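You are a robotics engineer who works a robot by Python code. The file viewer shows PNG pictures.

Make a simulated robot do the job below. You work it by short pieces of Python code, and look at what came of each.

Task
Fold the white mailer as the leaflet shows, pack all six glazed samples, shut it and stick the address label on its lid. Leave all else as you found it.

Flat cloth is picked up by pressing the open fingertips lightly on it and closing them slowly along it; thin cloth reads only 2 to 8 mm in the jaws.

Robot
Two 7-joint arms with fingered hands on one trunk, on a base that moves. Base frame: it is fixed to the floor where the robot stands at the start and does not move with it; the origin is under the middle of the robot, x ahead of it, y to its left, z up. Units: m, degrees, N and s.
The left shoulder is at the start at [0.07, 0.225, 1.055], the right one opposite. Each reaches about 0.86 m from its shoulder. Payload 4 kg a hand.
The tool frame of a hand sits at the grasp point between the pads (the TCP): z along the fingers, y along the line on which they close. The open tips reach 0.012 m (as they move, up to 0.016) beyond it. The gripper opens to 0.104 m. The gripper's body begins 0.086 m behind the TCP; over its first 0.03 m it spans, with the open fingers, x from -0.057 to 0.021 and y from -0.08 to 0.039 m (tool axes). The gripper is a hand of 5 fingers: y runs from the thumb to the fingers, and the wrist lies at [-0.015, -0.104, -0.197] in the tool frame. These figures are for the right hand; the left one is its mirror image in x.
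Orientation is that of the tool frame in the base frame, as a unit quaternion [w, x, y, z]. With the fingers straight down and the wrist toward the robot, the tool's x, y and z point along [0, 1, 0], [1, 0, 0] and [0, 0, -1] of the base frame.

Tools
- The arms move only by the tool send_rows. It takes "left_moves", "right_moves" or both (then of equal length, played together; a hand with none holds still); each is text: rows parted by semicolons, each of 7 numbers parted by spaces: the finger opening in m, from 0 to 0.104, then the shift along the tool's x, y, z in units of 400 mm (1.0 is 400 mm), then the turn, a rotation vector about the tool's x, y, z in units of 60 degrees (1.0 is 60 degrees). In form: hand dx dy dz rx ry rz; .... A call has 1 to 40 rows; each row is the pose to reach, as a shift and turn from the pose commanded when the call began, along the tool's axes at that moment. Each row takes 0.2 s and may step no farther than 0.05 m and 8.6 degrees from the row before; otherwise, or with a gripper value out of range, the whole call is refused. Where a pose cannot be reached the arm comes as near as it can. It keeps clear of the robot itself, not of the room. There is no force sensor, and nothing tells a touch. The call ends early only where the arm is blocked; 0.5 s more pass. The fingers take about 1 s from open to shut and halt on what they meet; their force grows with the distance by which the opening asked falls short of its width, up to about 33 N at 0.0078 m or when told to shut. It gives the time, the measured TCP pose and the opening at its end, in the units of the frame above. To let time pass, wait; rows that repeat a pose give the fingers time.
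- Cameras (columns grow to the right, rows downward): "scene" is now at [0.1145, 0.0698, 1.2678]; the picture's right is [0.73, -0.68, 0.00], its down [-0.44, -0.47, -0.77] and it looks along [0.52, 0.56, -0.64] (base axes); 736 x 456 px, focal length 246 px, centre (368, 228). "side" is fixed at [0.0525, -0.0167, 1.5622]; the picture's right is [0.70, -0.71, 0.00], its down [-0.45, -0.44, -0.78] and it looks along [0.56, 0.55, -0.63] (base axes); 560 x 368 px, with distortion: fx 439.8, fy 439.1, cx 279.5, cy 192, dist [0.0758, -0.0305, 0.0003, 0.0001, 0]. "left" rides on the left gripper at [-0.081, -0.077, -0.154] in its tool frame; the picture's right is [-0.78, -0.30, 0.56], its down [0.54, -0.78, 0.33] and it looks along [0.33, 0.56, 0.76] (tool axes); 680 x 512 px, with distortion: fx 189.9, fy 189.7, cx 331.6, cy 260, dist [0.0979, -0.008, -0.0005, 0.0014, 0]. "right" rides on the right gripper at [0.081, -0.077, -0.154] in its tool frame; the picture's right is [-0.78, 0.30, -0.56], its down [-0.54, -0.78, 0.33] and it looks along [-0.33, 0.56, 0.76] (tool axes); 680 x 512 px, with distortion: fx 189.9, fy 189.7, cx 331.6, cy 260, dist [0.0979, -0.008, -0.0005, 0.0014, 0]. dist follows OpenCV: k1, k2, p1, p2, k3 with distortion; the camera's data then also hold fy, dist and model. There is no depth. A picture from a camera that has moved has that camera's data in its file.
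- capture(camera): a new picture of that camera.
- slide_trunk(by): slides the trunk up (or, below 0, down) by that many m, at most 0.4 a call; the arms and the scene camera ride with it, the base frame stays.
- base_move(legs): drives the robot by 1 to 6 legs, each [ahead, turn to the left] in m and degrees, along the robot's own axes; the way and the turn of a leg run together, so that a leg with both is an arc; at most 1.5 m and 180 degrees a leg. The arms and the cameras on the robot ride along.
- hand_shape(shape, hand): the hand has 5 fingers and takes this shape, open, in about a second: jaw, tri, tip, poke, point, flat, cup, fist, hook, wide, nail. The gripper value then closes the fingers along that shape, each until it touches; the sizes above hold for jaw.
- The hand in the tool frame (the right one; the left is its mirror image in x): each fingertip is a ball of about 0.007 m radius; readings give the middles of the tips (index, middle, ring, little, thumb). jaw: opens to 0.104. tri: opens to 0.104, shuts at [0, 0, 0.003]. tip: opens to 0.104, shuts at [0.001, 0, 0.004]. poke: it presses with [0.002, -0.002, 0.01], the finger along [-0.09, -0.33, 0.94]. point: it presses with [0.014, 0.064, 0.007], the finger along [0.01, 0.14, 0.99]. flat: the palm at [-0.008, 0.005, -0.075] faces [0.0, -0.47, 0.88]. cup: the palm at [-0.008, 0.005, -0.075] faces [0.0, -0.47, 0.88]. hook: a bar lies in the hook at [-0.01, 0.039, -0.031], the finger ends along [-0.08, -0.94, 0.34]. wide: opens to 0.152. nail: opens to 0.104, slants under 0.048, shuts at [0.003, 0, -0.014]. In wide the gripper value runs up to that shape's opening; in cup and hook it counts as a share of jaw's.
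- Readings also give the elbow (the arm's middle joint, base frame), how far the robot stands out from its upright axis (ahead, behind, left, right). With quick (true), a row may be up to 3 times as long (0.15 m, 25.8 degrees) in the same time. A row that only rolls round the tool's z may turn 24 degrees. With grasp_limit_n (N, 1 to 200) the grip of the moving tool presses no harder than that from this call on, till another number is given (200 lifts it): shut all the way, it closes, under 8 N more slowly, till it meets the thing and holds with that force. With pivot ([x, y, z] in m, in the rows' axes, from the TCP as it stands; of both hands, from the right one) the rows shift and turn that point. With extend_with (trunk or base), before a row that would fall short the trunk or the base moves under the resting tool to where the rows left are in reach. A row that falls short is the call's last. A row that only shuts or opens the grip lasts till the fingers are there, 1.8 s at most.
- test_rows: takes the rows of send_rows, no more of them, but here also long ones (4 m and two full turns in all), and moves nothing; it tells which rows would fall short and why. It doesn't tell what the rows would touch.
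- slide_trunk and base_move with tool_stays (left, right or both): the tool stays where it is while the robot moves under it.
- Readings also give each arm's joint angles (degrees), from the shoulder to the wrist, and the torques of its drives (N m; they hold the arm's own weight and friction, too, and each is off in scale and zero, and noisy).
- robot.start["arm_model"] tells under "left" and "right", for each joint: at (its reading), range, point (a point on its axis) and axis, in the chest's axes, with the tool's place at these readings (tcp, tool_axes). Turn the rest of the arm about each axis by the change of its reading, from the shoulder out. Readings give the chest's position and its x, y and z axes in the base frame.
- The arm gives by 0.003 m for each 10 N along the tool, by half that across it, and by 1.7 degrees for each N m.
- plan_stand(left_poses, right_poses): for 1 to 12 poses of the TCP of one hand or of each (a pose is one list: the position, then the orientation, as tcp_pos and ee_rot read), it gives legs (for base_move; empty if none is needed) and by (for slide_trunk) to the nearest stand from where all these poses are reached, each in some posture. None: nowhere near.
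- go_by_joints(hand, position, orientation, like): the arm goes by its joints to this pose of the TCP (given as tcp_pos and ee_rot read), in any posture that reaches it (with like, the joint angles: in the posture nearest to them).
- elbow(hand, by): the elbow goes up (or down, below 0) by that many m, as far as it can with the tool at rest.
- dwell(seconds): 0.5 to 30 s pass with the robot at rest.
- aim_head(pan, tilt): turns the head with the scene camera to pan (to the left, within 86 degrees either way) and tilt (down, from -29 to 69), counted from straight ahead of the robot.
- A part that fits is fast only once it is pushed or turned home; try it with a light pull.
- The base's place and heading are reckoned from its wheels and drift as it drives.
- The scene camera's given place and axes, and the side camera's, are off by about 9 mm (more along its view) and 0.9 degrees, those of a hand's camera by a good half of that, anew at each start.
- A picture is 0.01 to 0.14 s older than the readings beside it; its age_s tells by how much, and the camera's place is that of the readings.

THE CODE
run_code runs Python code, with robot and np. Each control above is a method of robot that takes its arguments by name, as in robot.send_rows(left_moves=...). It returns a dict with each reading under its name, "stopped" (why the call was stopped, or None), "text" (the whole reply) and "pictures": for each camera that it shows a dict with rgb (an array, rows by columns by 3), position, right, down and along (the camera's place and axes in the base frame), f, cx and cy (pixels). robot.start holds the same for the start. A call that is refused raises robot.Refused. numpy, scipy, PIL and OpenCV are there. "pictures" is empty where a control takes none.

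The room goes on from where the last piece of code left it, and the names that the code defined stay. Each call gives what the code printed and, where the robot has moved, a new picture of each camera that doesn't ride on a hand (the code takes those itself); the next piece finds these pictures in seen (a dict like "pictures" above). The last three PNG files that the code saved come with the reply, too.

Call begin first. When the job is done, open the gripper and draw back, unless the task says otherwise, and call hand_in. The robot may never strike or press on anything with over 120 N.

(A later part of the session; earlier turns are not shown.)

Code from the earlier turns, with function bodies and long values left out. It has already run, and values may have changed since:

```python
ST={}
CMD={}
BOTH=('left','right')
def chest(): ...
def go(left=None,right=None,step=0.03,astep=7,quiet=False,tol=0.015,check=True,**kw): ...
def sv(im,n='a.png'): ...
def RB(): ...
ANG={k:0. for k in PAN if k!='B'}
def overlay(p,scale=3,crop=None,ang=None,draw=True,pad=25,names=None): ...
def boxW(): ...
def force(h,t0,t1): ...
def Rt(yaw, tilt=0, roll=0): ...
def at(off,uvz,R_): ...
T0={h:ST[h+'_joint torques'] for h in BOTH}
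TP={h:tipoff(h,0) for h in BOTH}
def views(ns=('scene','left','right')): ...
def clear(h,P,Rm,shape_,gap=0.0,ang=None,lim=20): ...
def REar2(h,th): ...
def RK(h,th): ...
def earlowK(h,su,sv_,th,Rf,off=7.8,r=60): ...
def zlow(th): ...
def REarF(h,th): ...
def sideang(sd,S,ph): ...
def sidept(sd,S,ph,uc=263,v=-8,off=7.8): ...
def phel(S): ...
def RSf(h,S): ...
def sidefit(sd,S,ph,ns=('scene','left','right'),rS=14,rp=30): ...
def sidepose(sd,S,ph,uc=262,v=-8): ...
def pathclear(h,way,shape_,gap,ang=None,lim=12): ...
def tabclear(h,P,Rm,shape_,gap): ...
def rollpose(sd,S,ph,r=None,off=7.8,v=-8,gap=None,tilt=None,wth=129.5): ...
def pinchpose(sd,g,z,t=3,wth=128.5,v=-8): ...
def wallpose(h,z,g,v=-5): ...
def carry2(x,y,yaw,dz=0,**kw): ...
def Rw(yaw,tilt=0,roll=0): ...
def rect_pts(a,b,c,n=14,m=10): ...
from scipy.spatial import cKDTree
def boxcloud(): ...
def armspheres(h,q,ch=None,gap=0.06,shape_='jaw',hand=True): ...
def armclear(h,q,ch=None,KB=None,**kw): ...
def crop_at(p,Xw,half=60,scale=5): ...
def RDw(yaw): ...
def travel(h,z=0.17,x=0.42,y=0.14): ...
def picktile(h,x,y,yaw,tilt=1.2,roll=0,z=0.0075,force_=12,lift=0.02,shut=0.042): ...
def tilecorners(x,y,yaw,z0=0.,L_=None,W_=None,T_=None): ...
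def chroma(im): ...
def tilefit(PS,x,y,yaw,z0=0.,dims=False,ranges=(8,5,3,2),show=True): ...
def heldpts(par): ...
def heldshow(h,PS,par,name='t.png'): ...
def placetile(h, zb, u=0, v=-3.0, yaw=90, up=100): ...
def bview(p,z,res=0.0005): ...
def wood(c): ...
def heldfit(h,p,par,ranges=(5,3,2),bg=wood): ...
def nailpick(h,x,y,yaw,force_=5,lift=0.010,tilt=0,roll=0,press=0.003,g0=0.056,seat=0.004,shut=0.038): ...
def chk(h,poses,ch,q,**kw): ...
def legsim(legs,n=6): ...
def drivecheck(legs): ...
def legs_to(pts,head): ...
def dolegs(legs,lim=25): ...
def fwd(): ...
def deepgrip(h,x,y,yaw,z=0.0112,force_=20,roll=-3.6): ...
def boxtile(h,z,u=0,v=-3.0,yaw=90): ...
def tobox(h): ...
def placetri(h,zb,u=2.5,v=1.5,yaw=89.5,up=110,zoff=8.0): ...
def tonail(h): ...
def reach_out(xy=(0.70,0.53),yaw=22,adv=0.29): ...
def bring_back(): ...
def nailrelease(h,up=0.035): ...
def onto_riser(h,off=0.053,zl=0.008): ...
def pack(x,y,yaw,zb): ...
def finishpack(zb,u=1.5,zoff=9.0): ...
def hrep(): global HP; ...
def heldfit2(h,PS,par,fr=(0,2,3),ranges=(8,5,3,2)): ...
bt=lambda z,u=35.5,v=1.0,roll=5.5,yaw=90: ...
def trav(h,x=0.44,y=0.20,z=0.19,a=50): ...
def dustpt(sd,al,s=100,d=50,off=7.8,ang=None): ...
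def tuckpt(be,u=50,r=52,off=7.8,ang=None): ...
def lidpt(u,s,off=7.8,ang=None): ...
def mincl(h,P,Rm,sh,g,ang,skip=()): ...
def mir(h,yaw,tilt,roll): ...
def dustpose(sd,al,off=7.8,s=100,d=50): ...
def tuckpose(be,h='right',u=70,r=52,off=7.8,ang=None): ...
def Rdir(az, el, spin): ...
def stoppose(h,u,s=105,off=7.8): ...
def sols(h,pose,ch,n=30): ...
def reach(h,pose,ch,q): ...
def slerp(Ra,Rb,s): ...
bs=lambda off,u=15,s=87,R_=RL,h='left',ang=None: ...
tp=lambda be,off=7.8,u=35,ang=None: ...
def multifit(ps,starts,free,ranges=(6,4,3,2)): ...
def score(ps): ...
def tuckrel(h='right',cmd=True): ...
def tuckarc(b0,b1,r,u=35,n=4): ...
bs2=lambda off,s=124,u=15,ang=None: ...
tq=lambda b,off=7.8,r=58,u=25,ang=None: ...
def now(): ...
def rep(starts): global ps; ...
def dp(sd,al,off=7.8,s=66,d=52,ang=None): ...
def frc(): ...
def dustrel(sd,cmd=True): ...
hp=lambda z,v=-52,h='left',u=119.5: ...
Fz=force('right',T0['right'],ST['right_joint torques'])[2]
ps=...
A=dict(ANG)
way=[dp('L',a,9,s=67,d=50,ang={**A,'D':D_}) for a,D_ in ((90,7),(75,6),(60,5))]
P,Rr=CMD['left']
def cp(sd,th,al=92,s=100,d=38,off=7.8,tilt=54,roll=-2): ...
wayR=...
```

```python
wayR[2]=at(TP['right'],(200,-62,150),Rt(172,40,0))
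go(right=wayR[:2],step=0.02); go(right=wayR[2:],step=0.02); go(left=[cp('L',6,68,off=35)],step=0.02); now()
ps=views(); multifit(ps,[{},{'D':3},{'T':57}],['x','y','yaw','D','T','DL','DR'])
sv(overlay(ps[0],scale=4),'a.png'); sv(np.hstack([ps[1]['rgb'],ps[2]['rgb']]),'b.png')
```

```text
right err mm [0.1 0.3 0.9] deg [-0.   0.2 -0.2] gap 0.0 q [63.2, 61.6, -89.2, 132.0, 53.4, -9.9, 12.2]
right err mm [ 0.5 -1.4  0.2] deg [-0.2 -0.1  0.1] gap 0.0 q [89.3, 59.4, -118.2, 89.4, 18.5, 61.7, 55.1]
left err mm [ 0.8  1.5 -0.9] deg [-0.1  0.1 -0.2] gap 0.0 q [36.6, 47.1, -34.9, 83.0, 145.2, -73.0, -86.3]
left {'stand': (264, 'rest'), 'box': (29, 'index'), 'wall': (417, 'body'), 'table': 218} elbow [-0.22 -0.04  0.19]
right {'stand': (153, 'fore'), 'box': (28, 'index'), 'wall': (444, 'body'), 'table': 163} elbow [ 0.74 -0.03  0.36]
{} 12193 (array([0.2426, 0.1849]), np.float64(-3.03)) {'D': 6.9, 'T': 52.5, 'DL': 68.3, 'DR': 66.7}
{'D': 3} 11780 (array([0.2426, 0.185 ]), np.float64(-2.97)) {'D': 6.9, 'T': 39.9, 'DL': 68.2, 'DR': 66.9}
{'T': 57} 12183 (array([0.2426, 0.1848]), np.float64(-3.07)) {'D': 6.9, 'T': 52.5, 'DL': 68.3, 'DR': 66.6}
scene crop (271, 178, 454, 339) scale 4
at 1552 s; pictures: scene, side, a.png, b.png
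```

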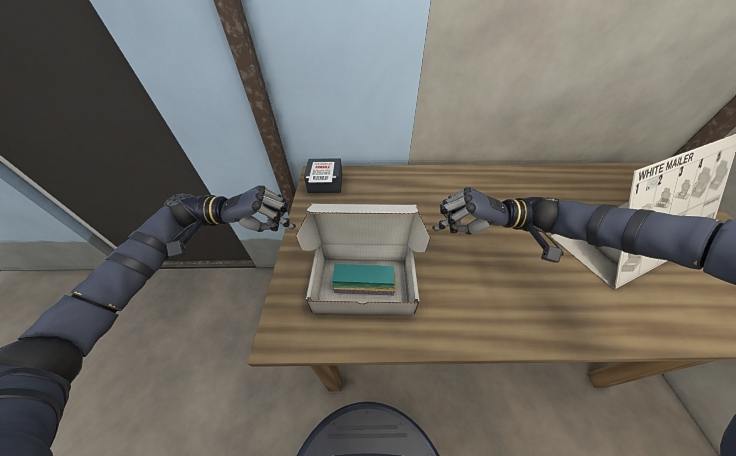

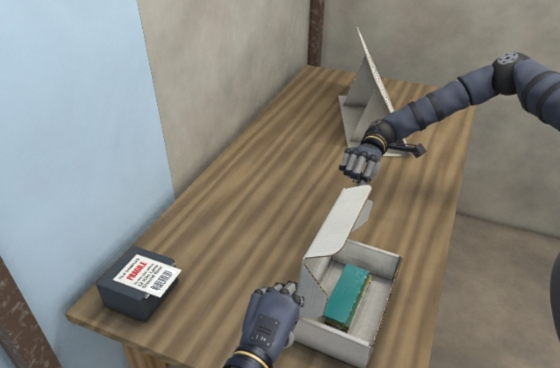

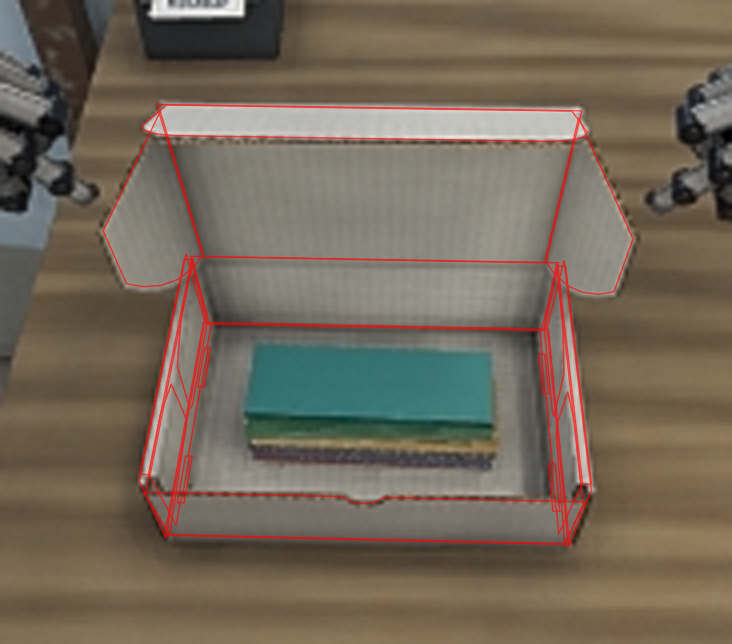

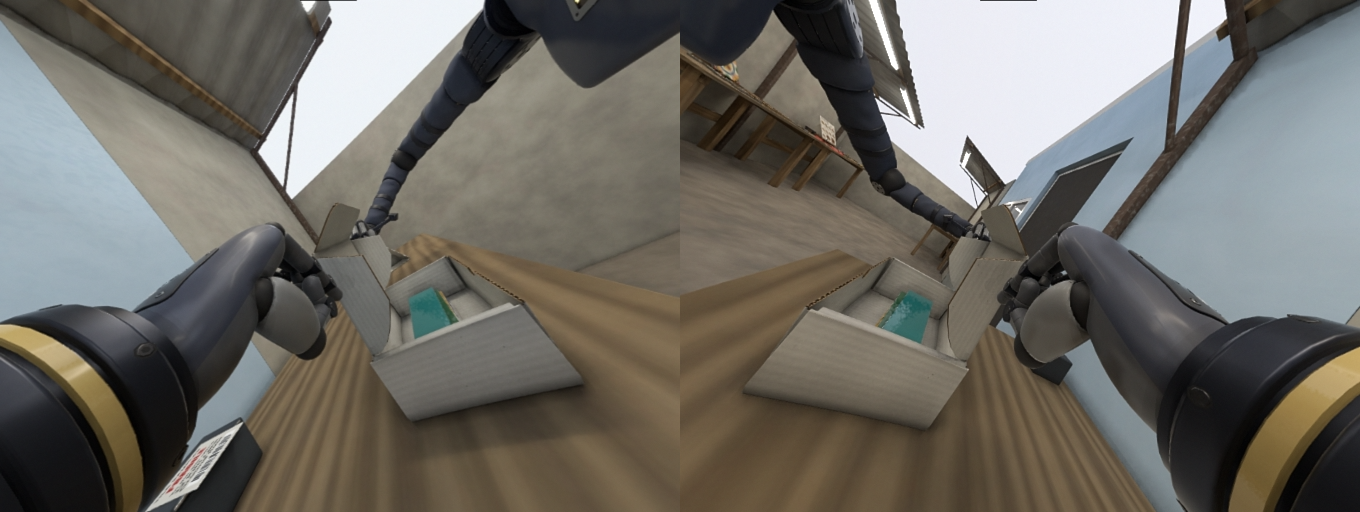

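```python
for h in BOTH: TP[h]=np.array(ST[h+'_fingertips'][0]); T0[h]=ST[h+'_joint torques']
seq=[(6.5,66,10),(6.5,75,7.8),(6.5,85,7.5),(7,95,7.3)]
go(left=[cp('L',t,a,off=o) for t,a,o in seq],right=[cp('R',t,a,off=o) for t,a,o in seq],step=0.005,quiet=True); frc()
ANG.update(DL=91.,DR=91.)
ps=views(); multifit(ps,[{}],['x','y','yaw','D','DL','DR']); print(dustrel('L',False),dustrel('R',False))
sv(overlay(ps[0],scale=4),'a.png')
```

```text
left F [-4.3 -0.4  1.2] tip [-115.8   26.   169.3] err [ 0.1  0.3 -0.2]
right F [-2.1  1.   0.1] tip [117.5  27.9 170.6] err [1.2 0.2 1.1]
{} 12339 (array([0.2433, 0.1847]), np.float64(-2.54)) {'D': 9.0, 'DL': 95.8, 'DR': 97.1}
[100.6  33.7  -7.7] [102.2  35.3  -9.1]
scene crop (280, 180, 444, 339) scale 4
at 1555 s; pictures: scene, side, a.png
```

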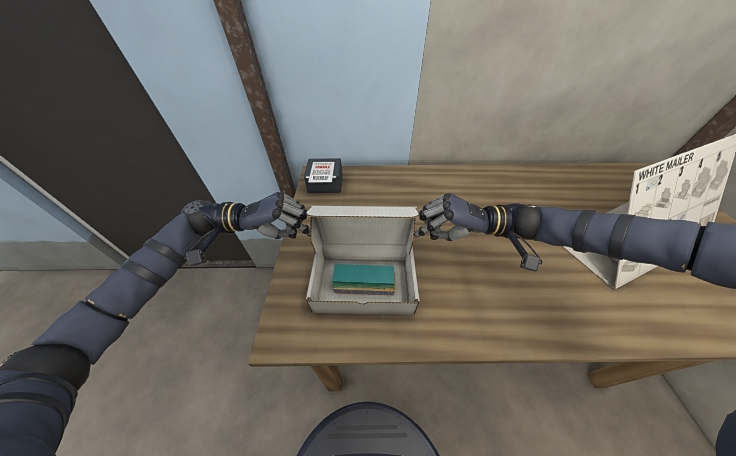

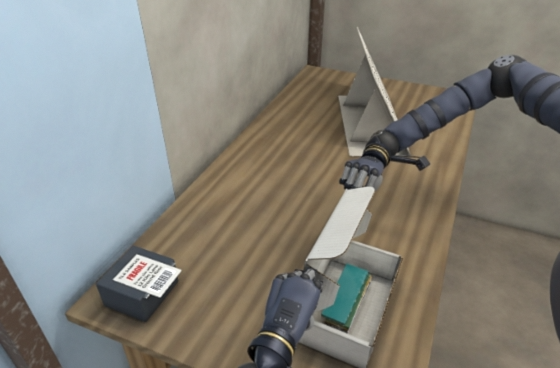

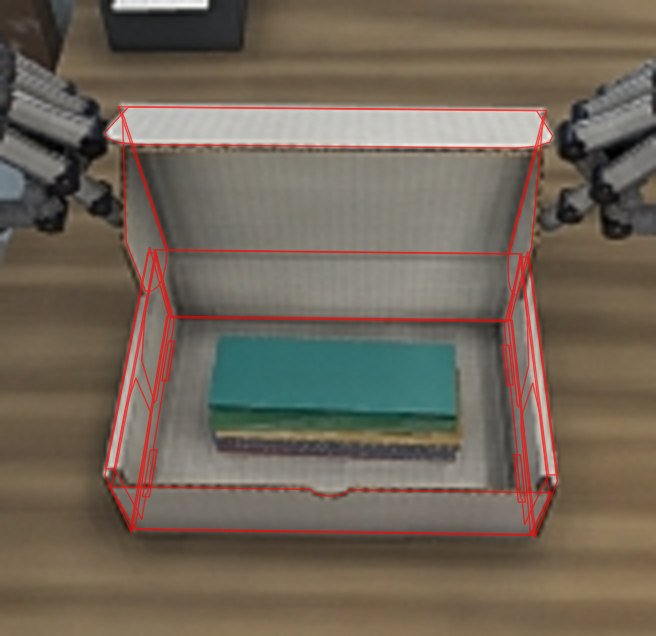

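```python
seq=[(t,94,s) for t,s in ((12,99),(18,98),(25,97.5),(33,97))]
go(left=[cp('L',t,a,s=s,d=36,off=7.3) for t,a,s in seq],right=[cp('R',t,a,s=s,d=36,off=7.3) for t,a,s in seq],step=0.006,quiet=True); frc()
ps=views(); multifit(ps,[{'D':33},{'D':27},{'D':20}],['x','y','yaw','D','T','DL','DR']); print(dustrel('L',False),dustrel('R',False))
sv(overlay(ps[0],scale=4),'a.png'); sv(np.hstack([ps[1]['rgb'],ps[2]['rgb']]),'b.png')
```

```text
left F [-1.3  2.2  2. ] tip [-115.1   -5.   135.4] err [ 0.5  1.3 -0.5]
right F [-1.6  2.5  1.5] tip [116.2  -4.9 137.7] err [ 1.8 -0.3  0. ]
{'D': 33} 6589 (array([0.243 , 0.1857]), np.float64(-2.57)) {'D': 32.9, 'T': 46.8, 'DL': 106.4, 'DR': 93.7}
{'D': 27} 7134 (array([0.2432, 0.1859]), np.float64(-2.68)) {'D': 27.5, 'T': 53.4, 'DL': 100.0, 'DR': 100.7}
{'D': 20} 9041 (array([0.2432, 0.1858]), np.float64(-2.7)) {'D': 19.2, 'T': 55.8, 'DL': 95.5, 'DR': 86.2}
[84.5 58.9 -9.8] [85.4 60.5 -2.7]
scene crop (279, 191, 444, 338) scale 4
at 1558 s; pictures: scene, side, a.png, b.png
```

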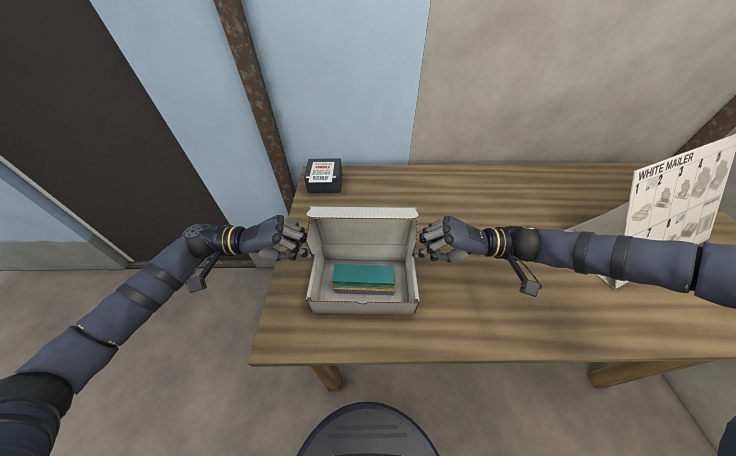

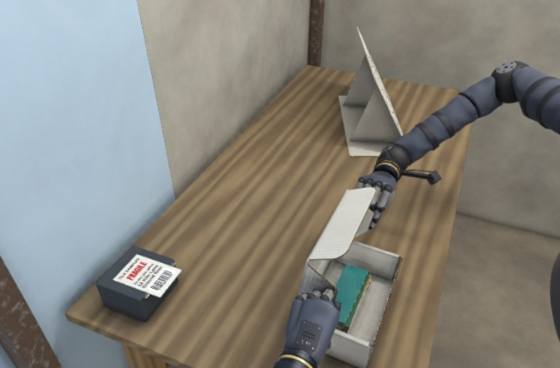

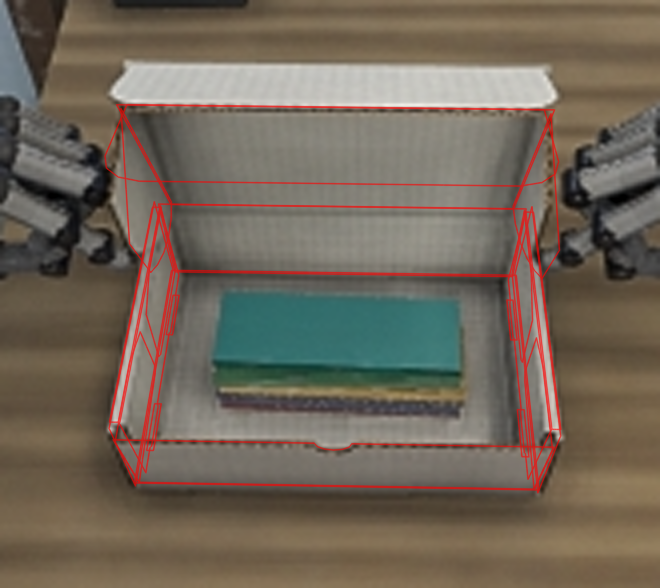

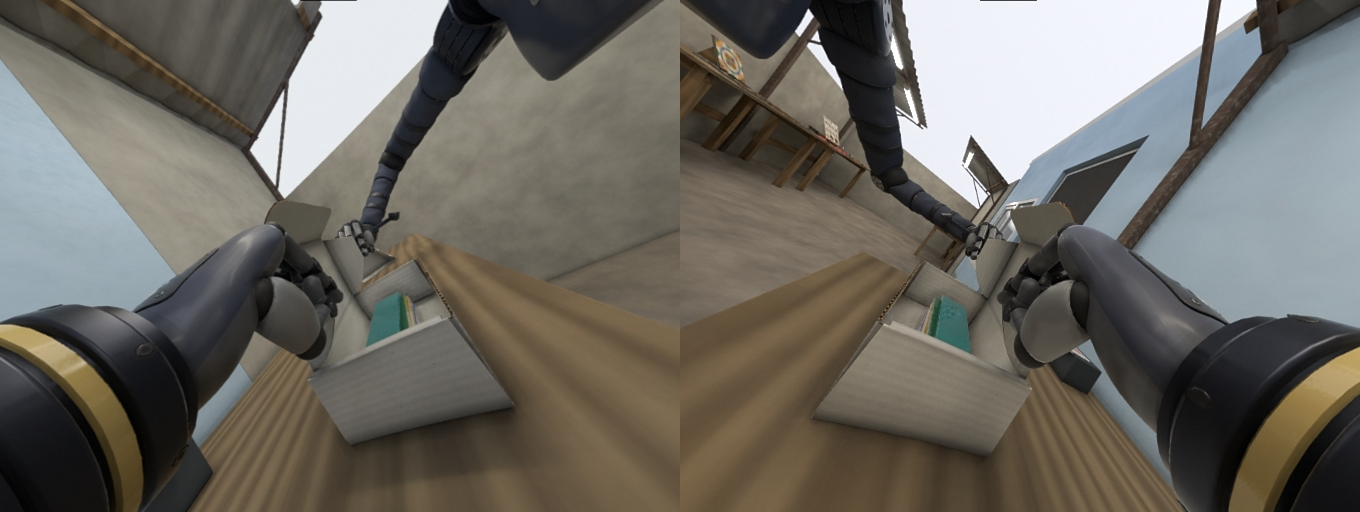

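```python
multifit(ps,[{'D':8,'DL':85,'DR':85,'T':53},{'D':11,'DL':88,'DR':88,'T':53},{'D':6,'DL':80,'DR':80,'T':53}],['x','y','yaw','D','T','DL','DR']); print(dustrel('L',False),dustrel('R',False))
sv(overlay(ps[0],scale=4),'a.png'); sv(overlay(ps[1],scale=4),'b.png'); sv(overlay(ps[2],scale=4),'c.png')
```

```text
{'D': 8, 'DL': 85, 'DR': 85, 'T': 53} 11786 (array([0.2432, 0.1848]), np.float64(-2.47)) {'D': 9.7, 'T': 52.4, 'DL': 87.8, 'DR': 92.9}
{'D': 11, 'DL': 88, 'DR': 88, 'T': 53} 11797 (array([0.2433, 0.1847]), np.float64(-2.45)) {'D': 9.7, 'T': 52.4, 'DL': 88.0, 'DR': 92.8}
{'D': 6, 'DL': 80, 'DR': 80, 'T': 53} 11299 (array([0.2433, 0.1855]), np.float64(-2.71)) {'D': 9.6, 'T': 37.0, 'DL': 87.4, 'DR': 74.1}
[73.3 71.2 -1.7] [ 74.3  72.5 -10.2]
scene crop (280, 181, 444, 338) scale 4
left crop (225, 175, 538, 469) scale 4
right crop (109, 177, 435, 480) scale 4
at 1558 s; pictures: a.png, b.png, c.png
```

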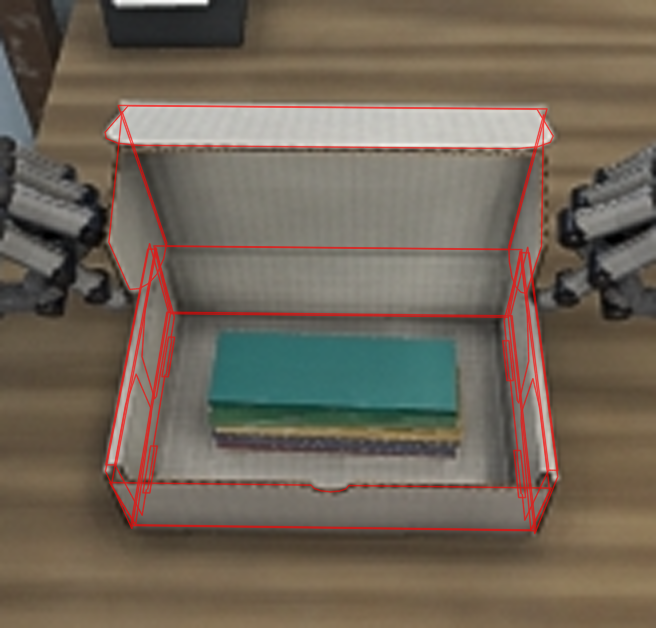

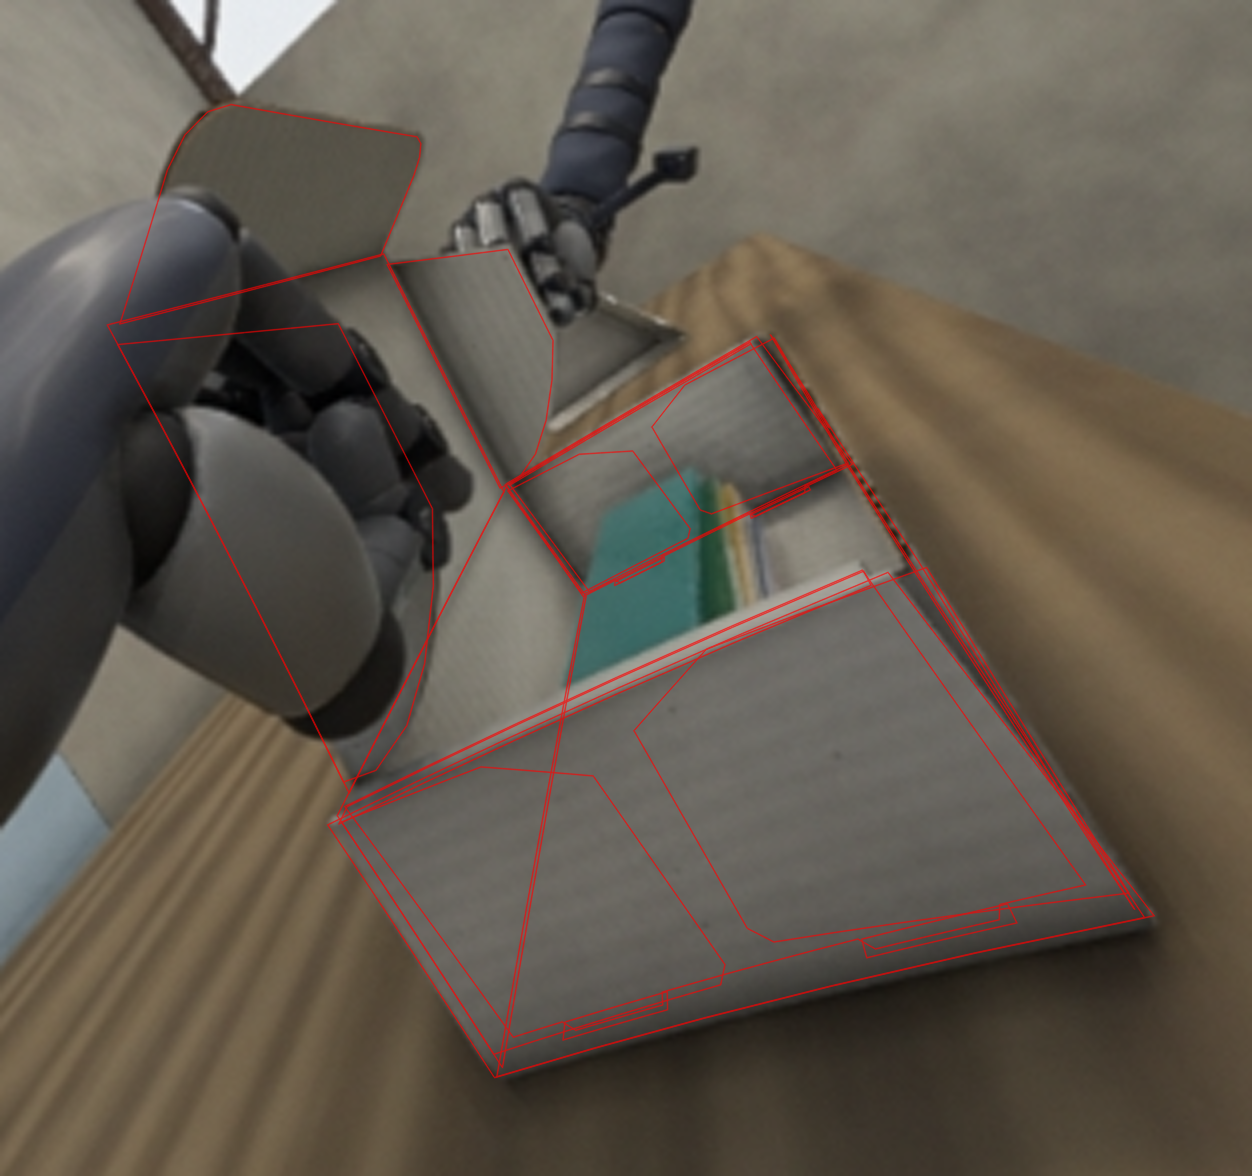

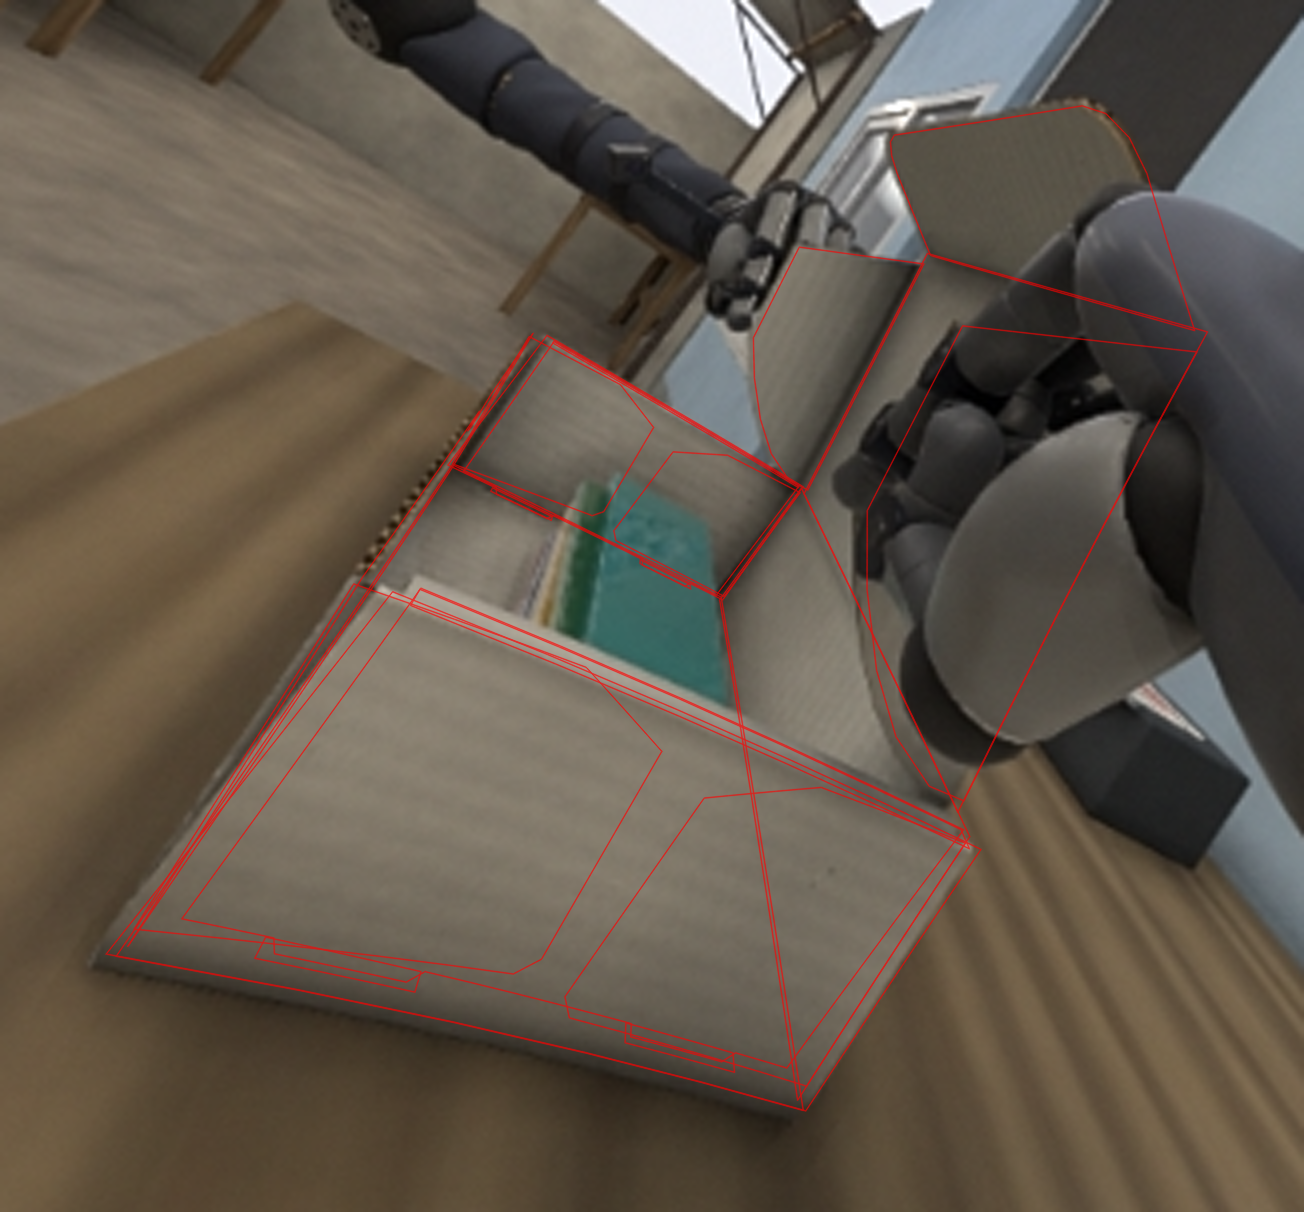

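```python
out=lambda h,du,dv=0,dz=0:(CMD[h][0]+RB()@np.array([du if h=='right' else -du,dv,dz])/1000,CMD[h][1])
go(left=[out('left',15),out('left',45)],right=[out('right',15),out('right',45)],step=0.008,quiet=True)
go(left=[cp('L',7,70,s=120,d=19,off=32)],right=[cp('R',7,70,s=120,d=19,off=32)],step=0.015,quiet=True)
ps=views(); multifit(ps,[{'D':7,'DL':70,'DR':70,'T':53},{'D':9,'DL':75,'DR':75,'T':53}],['x','y','yaw','D','T','DL','DR'])
for t in (7,30,52): print(t,clear('right',*cp('R',t,s=120,d=19),'poke',0,{'D':t,'DR':92,'DL':92},lim=25))
sv(overlay(ps[0],scale=4),'a.png')
```

```text
{'D': 7, 'DL': 70, 'DR': 70, 'T': 53} 12065 (array([0.2431, 0.1842]), np.float64(-2.72)) {'D': 8.3, 'T': 52.4, 'DL': 70.3, 'DR': 72.4}
{'D': 9, 'DL': 75, 'DR': 75, 'T': 53} 12074 (array([0.2431, 0.1842]), np.float64(-2.7)) {'D': 8.3, 'T': 52.4, 'DL': 70.6, 'DR': 72.4}
7 {'index-D': 11, 'index-DR': -2, 'index-T': 22, 'rest-D': 19, 'rest-DR': 20, 'rest-T': 21}
30 {'index-D': 11, 'index-DR': -2, 'index-T': 20, 'rest-D': 18, 'rest-DR': 19, 'rest-T': 22}
52 {'index-D': 9, 'index-DR': -2, 'index-T': 21, 'rest-D': 21, 'rest-DR': 21}
scene crop (272, 180, 451, 339) scale 4
at 1561 s; pictures: scene, side, a.png
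```

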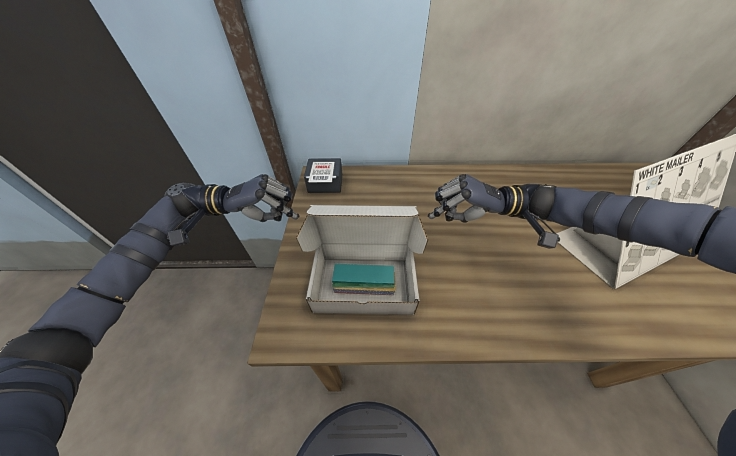

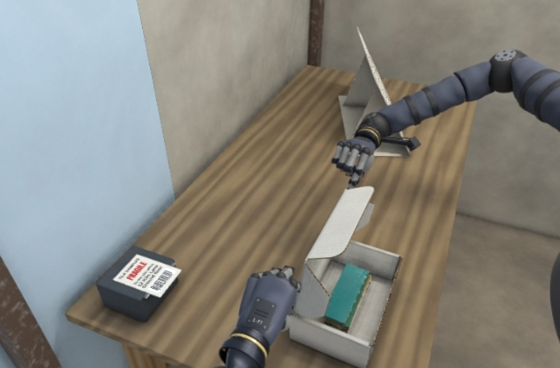

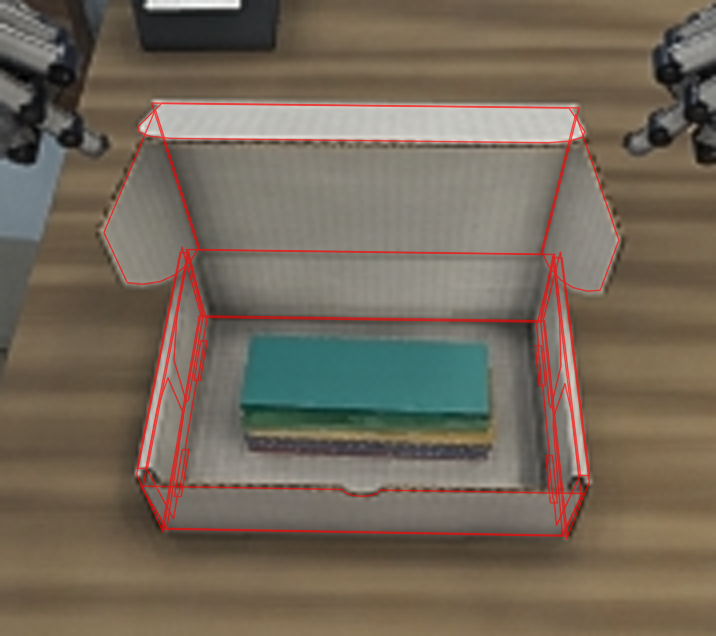

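```python
seq=[(8,70,10),(8,80,7.5),(8.5,90,6.8)]
go(left=[cp('L',t,a,s=120,d=18,off=o) for t,a,o in seq],right=[cp('R',t,a,s=120,d=18,off=o) for t,a,o in seq],step=0.004,quiet=True); frc()
ps=views(); multifit(ps,[{'DL':88,'DR':88},{'DL':82,'DR':82},{'DL':96,'DR':96}],['x','y','yaw','D','DL','DR']); print(dustrel('L',False),dustrel('R',False))
seq=[(14,90,119),(21,90,118.5)]
go(left=[cp('L',t,a,s=s,d=18,off=6.8) for t,a,s in seq],right=[cp('R',t,a,s=s,d=18,off=6.8) for t,a,s in seq],step=0.005,quiet=True); frc()
ps=views(); multifit(ps,[{'D':20},{'D':15},{'D':10}],['x','y','yaw','D','T','DL','DR']); print(dustrel('L',False),dustrel('R',False))
sv(overlay(ps[0],scale=4),'a.png'); sv(np.hstack([ps[1]['rgb'],ps[2]['rgb']]),'b.png')
```

```text
left F [-5.8 -1.3 -0.1] tip [-120.6   40.6  189.1] err [-1.7 -0.2 -1.2]
right F [2.  1.  0.7] tip [120.   41.9 191.5] err [ 0.9 -0.2  1. ]
{'DL': 88, 'DR': 88} 12042 (array([0.2433, 0.1841]), np.float64(-2.71)) {'D': 10.6, 'DL': 89.8, 'DR': 88.9}
{'DL': 82, 'DR': 82} 12040 (array([0.2433, 0.1841]), np.float64(-2.71)) {'D': 10.6, 'DL': 89.8, 'DR': 88.8}
{'DL': 96, 'DR': 96} 12049 (array([0.2433, 0.1841]), np.float64(-2.7)) {'D': 10.6, 'DL': 89.8, 'DR': 89.1}
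[119.2  15.1  -8.6] [121.5  14.8  -7.2]
left F [-3.9  1.3  1.7] tip [-115.    19.1  180. ] err [-0.7  0.7 -1. ]
right F [1.4 2.  2.3] tip [116.9  18.9 181.9] err [ 0.7 -0.   0.9]
{'D': 20} 10358 (array([0.2429, 0.1838]), np.float64(-2.86)) {'D': 20.9, 'T': 53.3, 'DL': 97.8, 'DR': 88.3}
{'D': 15} 9641 (array([0.2428, 0.1842]), np.float64(-2.68)) {'D': 20.7, 'T': 47.8, 'DL': 79.3, 'DR': 85.6}
{'D': 10} 7741 (array([0.2428, 0.1841]), np.float64(-2.75)) {'D': 9.6, 'T': 56.3, 'DL': 83.1, 'DR': 86.6}
[117.1  17.8  -9.7] [118.9  18.6  -7.3]
scene crop (279, 194, 443, 340) scale 4
at 1566 s; pictures: scene, side, a.png, b.png
```

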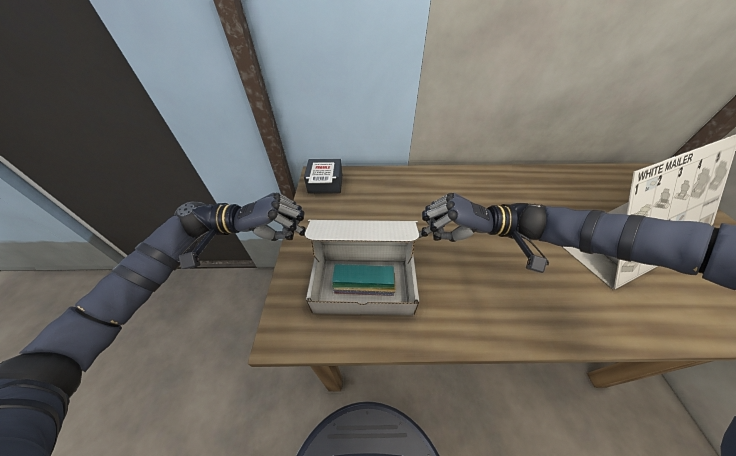

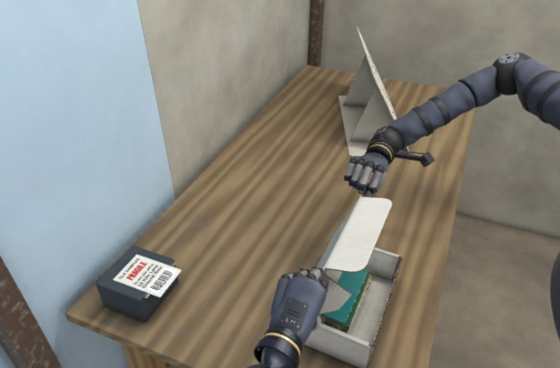

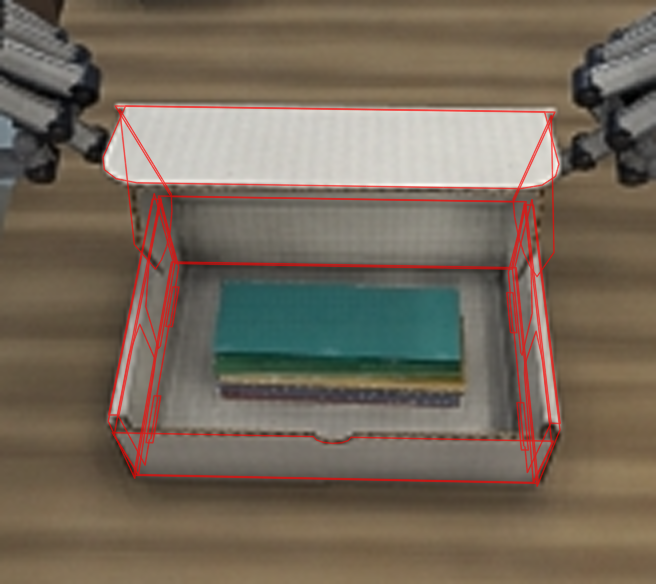

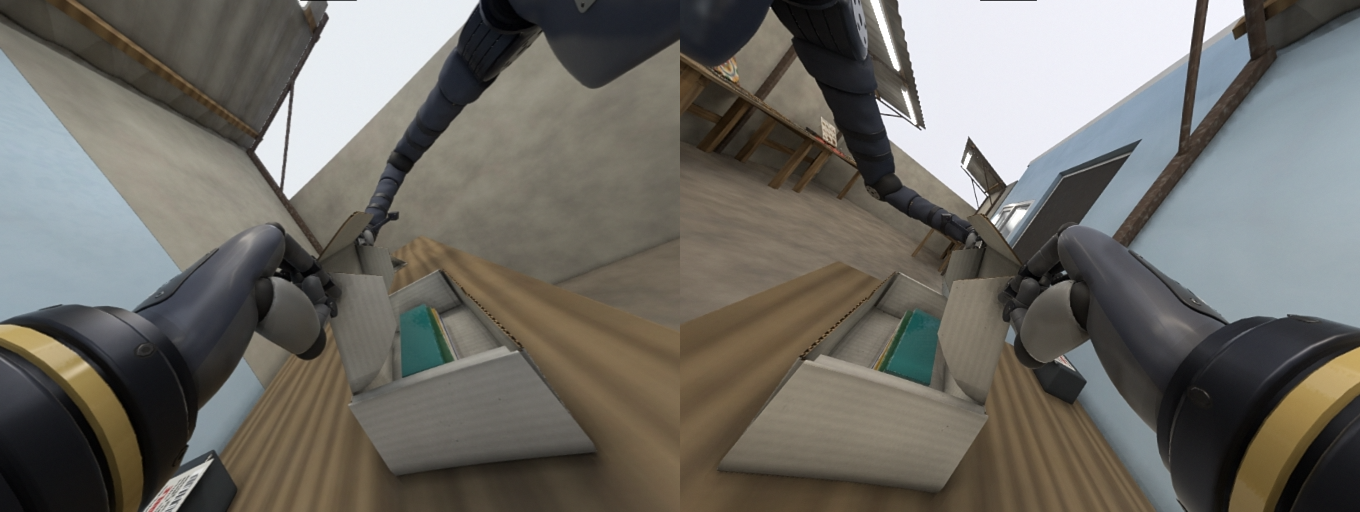

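```python
multifit(ps,[{'DL':105,'DR':105},{'DL':112,'DR':112}],['x','y','yaw','D','T','DL','DR'])
seq=[(28,90,118),(36,90,118),(44,90,118),(53,90,118)]
go(left=[cp('L',t,a,s=s,d=18,off=7.6) for t,a,s in seq],right=[cp('R',t,a,s=s,d=18,off=7.3) for t,a,s in seq],step=0.006,quiet=True); frc()
ps=views(); multifit(ps,[{'D':52,'DL':100,'DR':100},{'D':45,'DL':95,'DR':95},{'D':38,'DL':90,'DR':90}],['x','y','yaw','D','T','DL','DR']); print(dustrel('L',False),dustrel('R',False))
sv(overlay(ps[0],scale=4),'a.png'); sv(np.hstack([ps[1]['rgb'],ps[2]['rgb']]),'b.png')
```

```text
{'DL': 105, 'DR': 105} 10555 (array([0.2428, 0.1837]), np.float64(-2.9)) {'D': 20.9, 'T': 53.0, 'DL': 102.5, 'DR': 95.2}
{'DL': 112, 'DR': 112} 10578 (array([0.2427, 0.1838]), np.float64(-2.92)) {'D': 20.9, 'T': 53.2, 'DL': 109.2, 'DR': 99.1}
left F [-0.8  3.3  2.8] tip [-117.1  -27.7  131.6] err [ 0.5  1.  -1.1]
right F [-5.5  5.2  0.6] tip [118.8 -27.9 133.9] err [ 2.2 -1.   0.4]
{'D': 52, 'DL': 100, 'DR': 100} 6455 (array([0.2428, 0.1842]), np.float64(-2.99)) {'D': 50.9, 'T': 64.9, 'DL': 88.1, 'DR': 114.0}
{'D': 45, 'DL': 95, 'DR': 95} 6840 (array([0.2426, 0.1842]), np.float64(-2.98)) {'D': 44.7, 'T': 50.9, 'DL': 93.5, 'DR': 84.3}
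{'D': 38, 'DL': 90, 'DR': 90} 6819 (array([0.2427, 0.1842]), np.float64(-2.97)) {'D': 40.0, 'T': 54.9, 'DL': 92.2, 'DR': 82.0}
[112.7  35.7  -9.2] [115.1  37.2  -5.9]
scene crop (278, 216, 443, 340) scale 4
at 1569 s; pictures: scene, side, a.png, b.png
```

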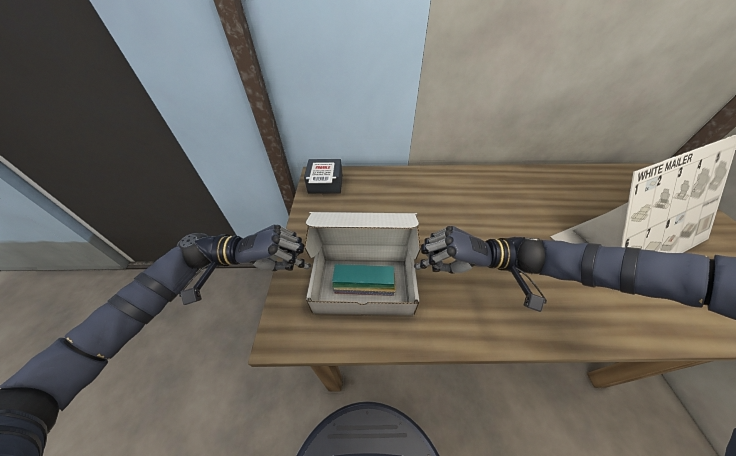

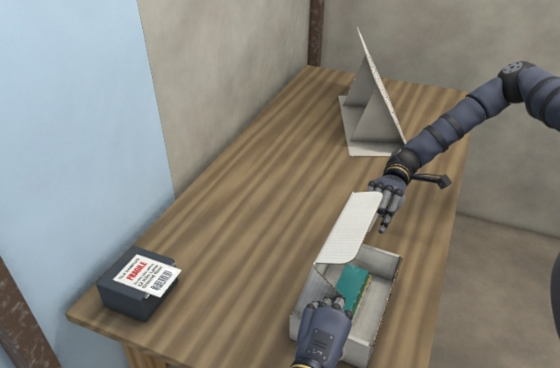

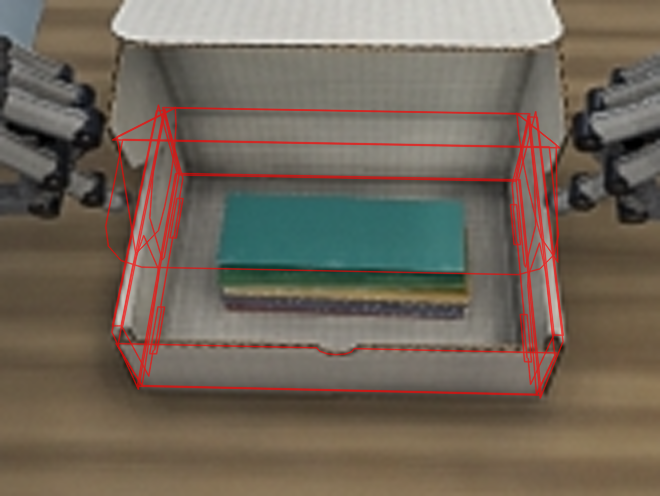

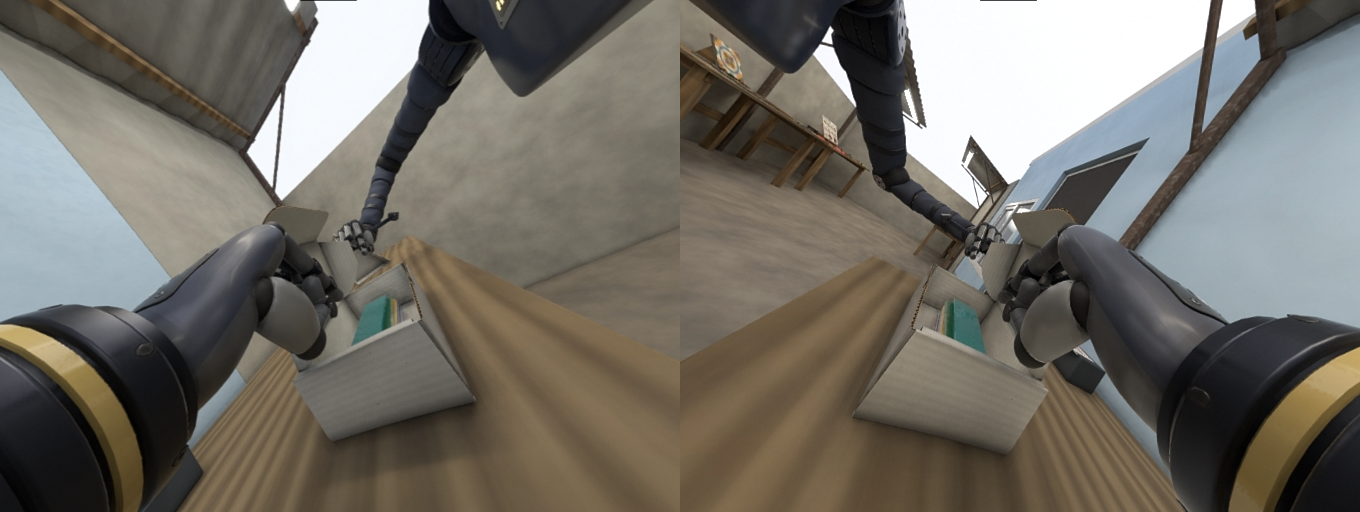

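```python
go(left=[out('left',20),out('left',70,0,20)],right=[out('right',20),out('right',70,0,20)],step=0.01,quiet=True)
ps=views(); multifit(ps,[{'D':13,'DL':80,'DR':80,'T':53},{'D':16,'DL':85,'DR':85,'T':53},{'D':11,'DL':75,'DR':75,'T':53}],['x','y','yaw','D','T','DL','DR'])
sv(overlay(ps[0],scale=4),'a.png'); sv(np.hstack([ps[1]['rgb'],ps[2]['rgb']]),'b.png')
```

```text
{'D': 13, 'DL': 80, 'DR': 80, 'T': 53} 11763 (array([0.2429, 0.1843]), np.float64(-2.64)) {'D': 16.3, 'T': 55.8, 'DL': 61.1, 'DR': 74.6}
{'D': 16, 'DL': 85, 'DR': 85, 'T': 53} 11521 (array([0.2428, 0.1843]), np.float64(-2.65)) {'D': 16.3, 'T': 55.9, 'DL': 81.5, 'DR': 79.2}
{'D': 11, 'DL': 75, 'DR': 75, 'T': 53} 14448 (array([0.2427, 0.1837]), np.float64(-2.74)) {'D': 7.8, 'T': 52.8, 'DL': 74.7, 'DR': 74.0}
scene crop (274, 180, 450, 339) scale 4
at 1571 s; pictures: scene, side, a.png, b.png
```

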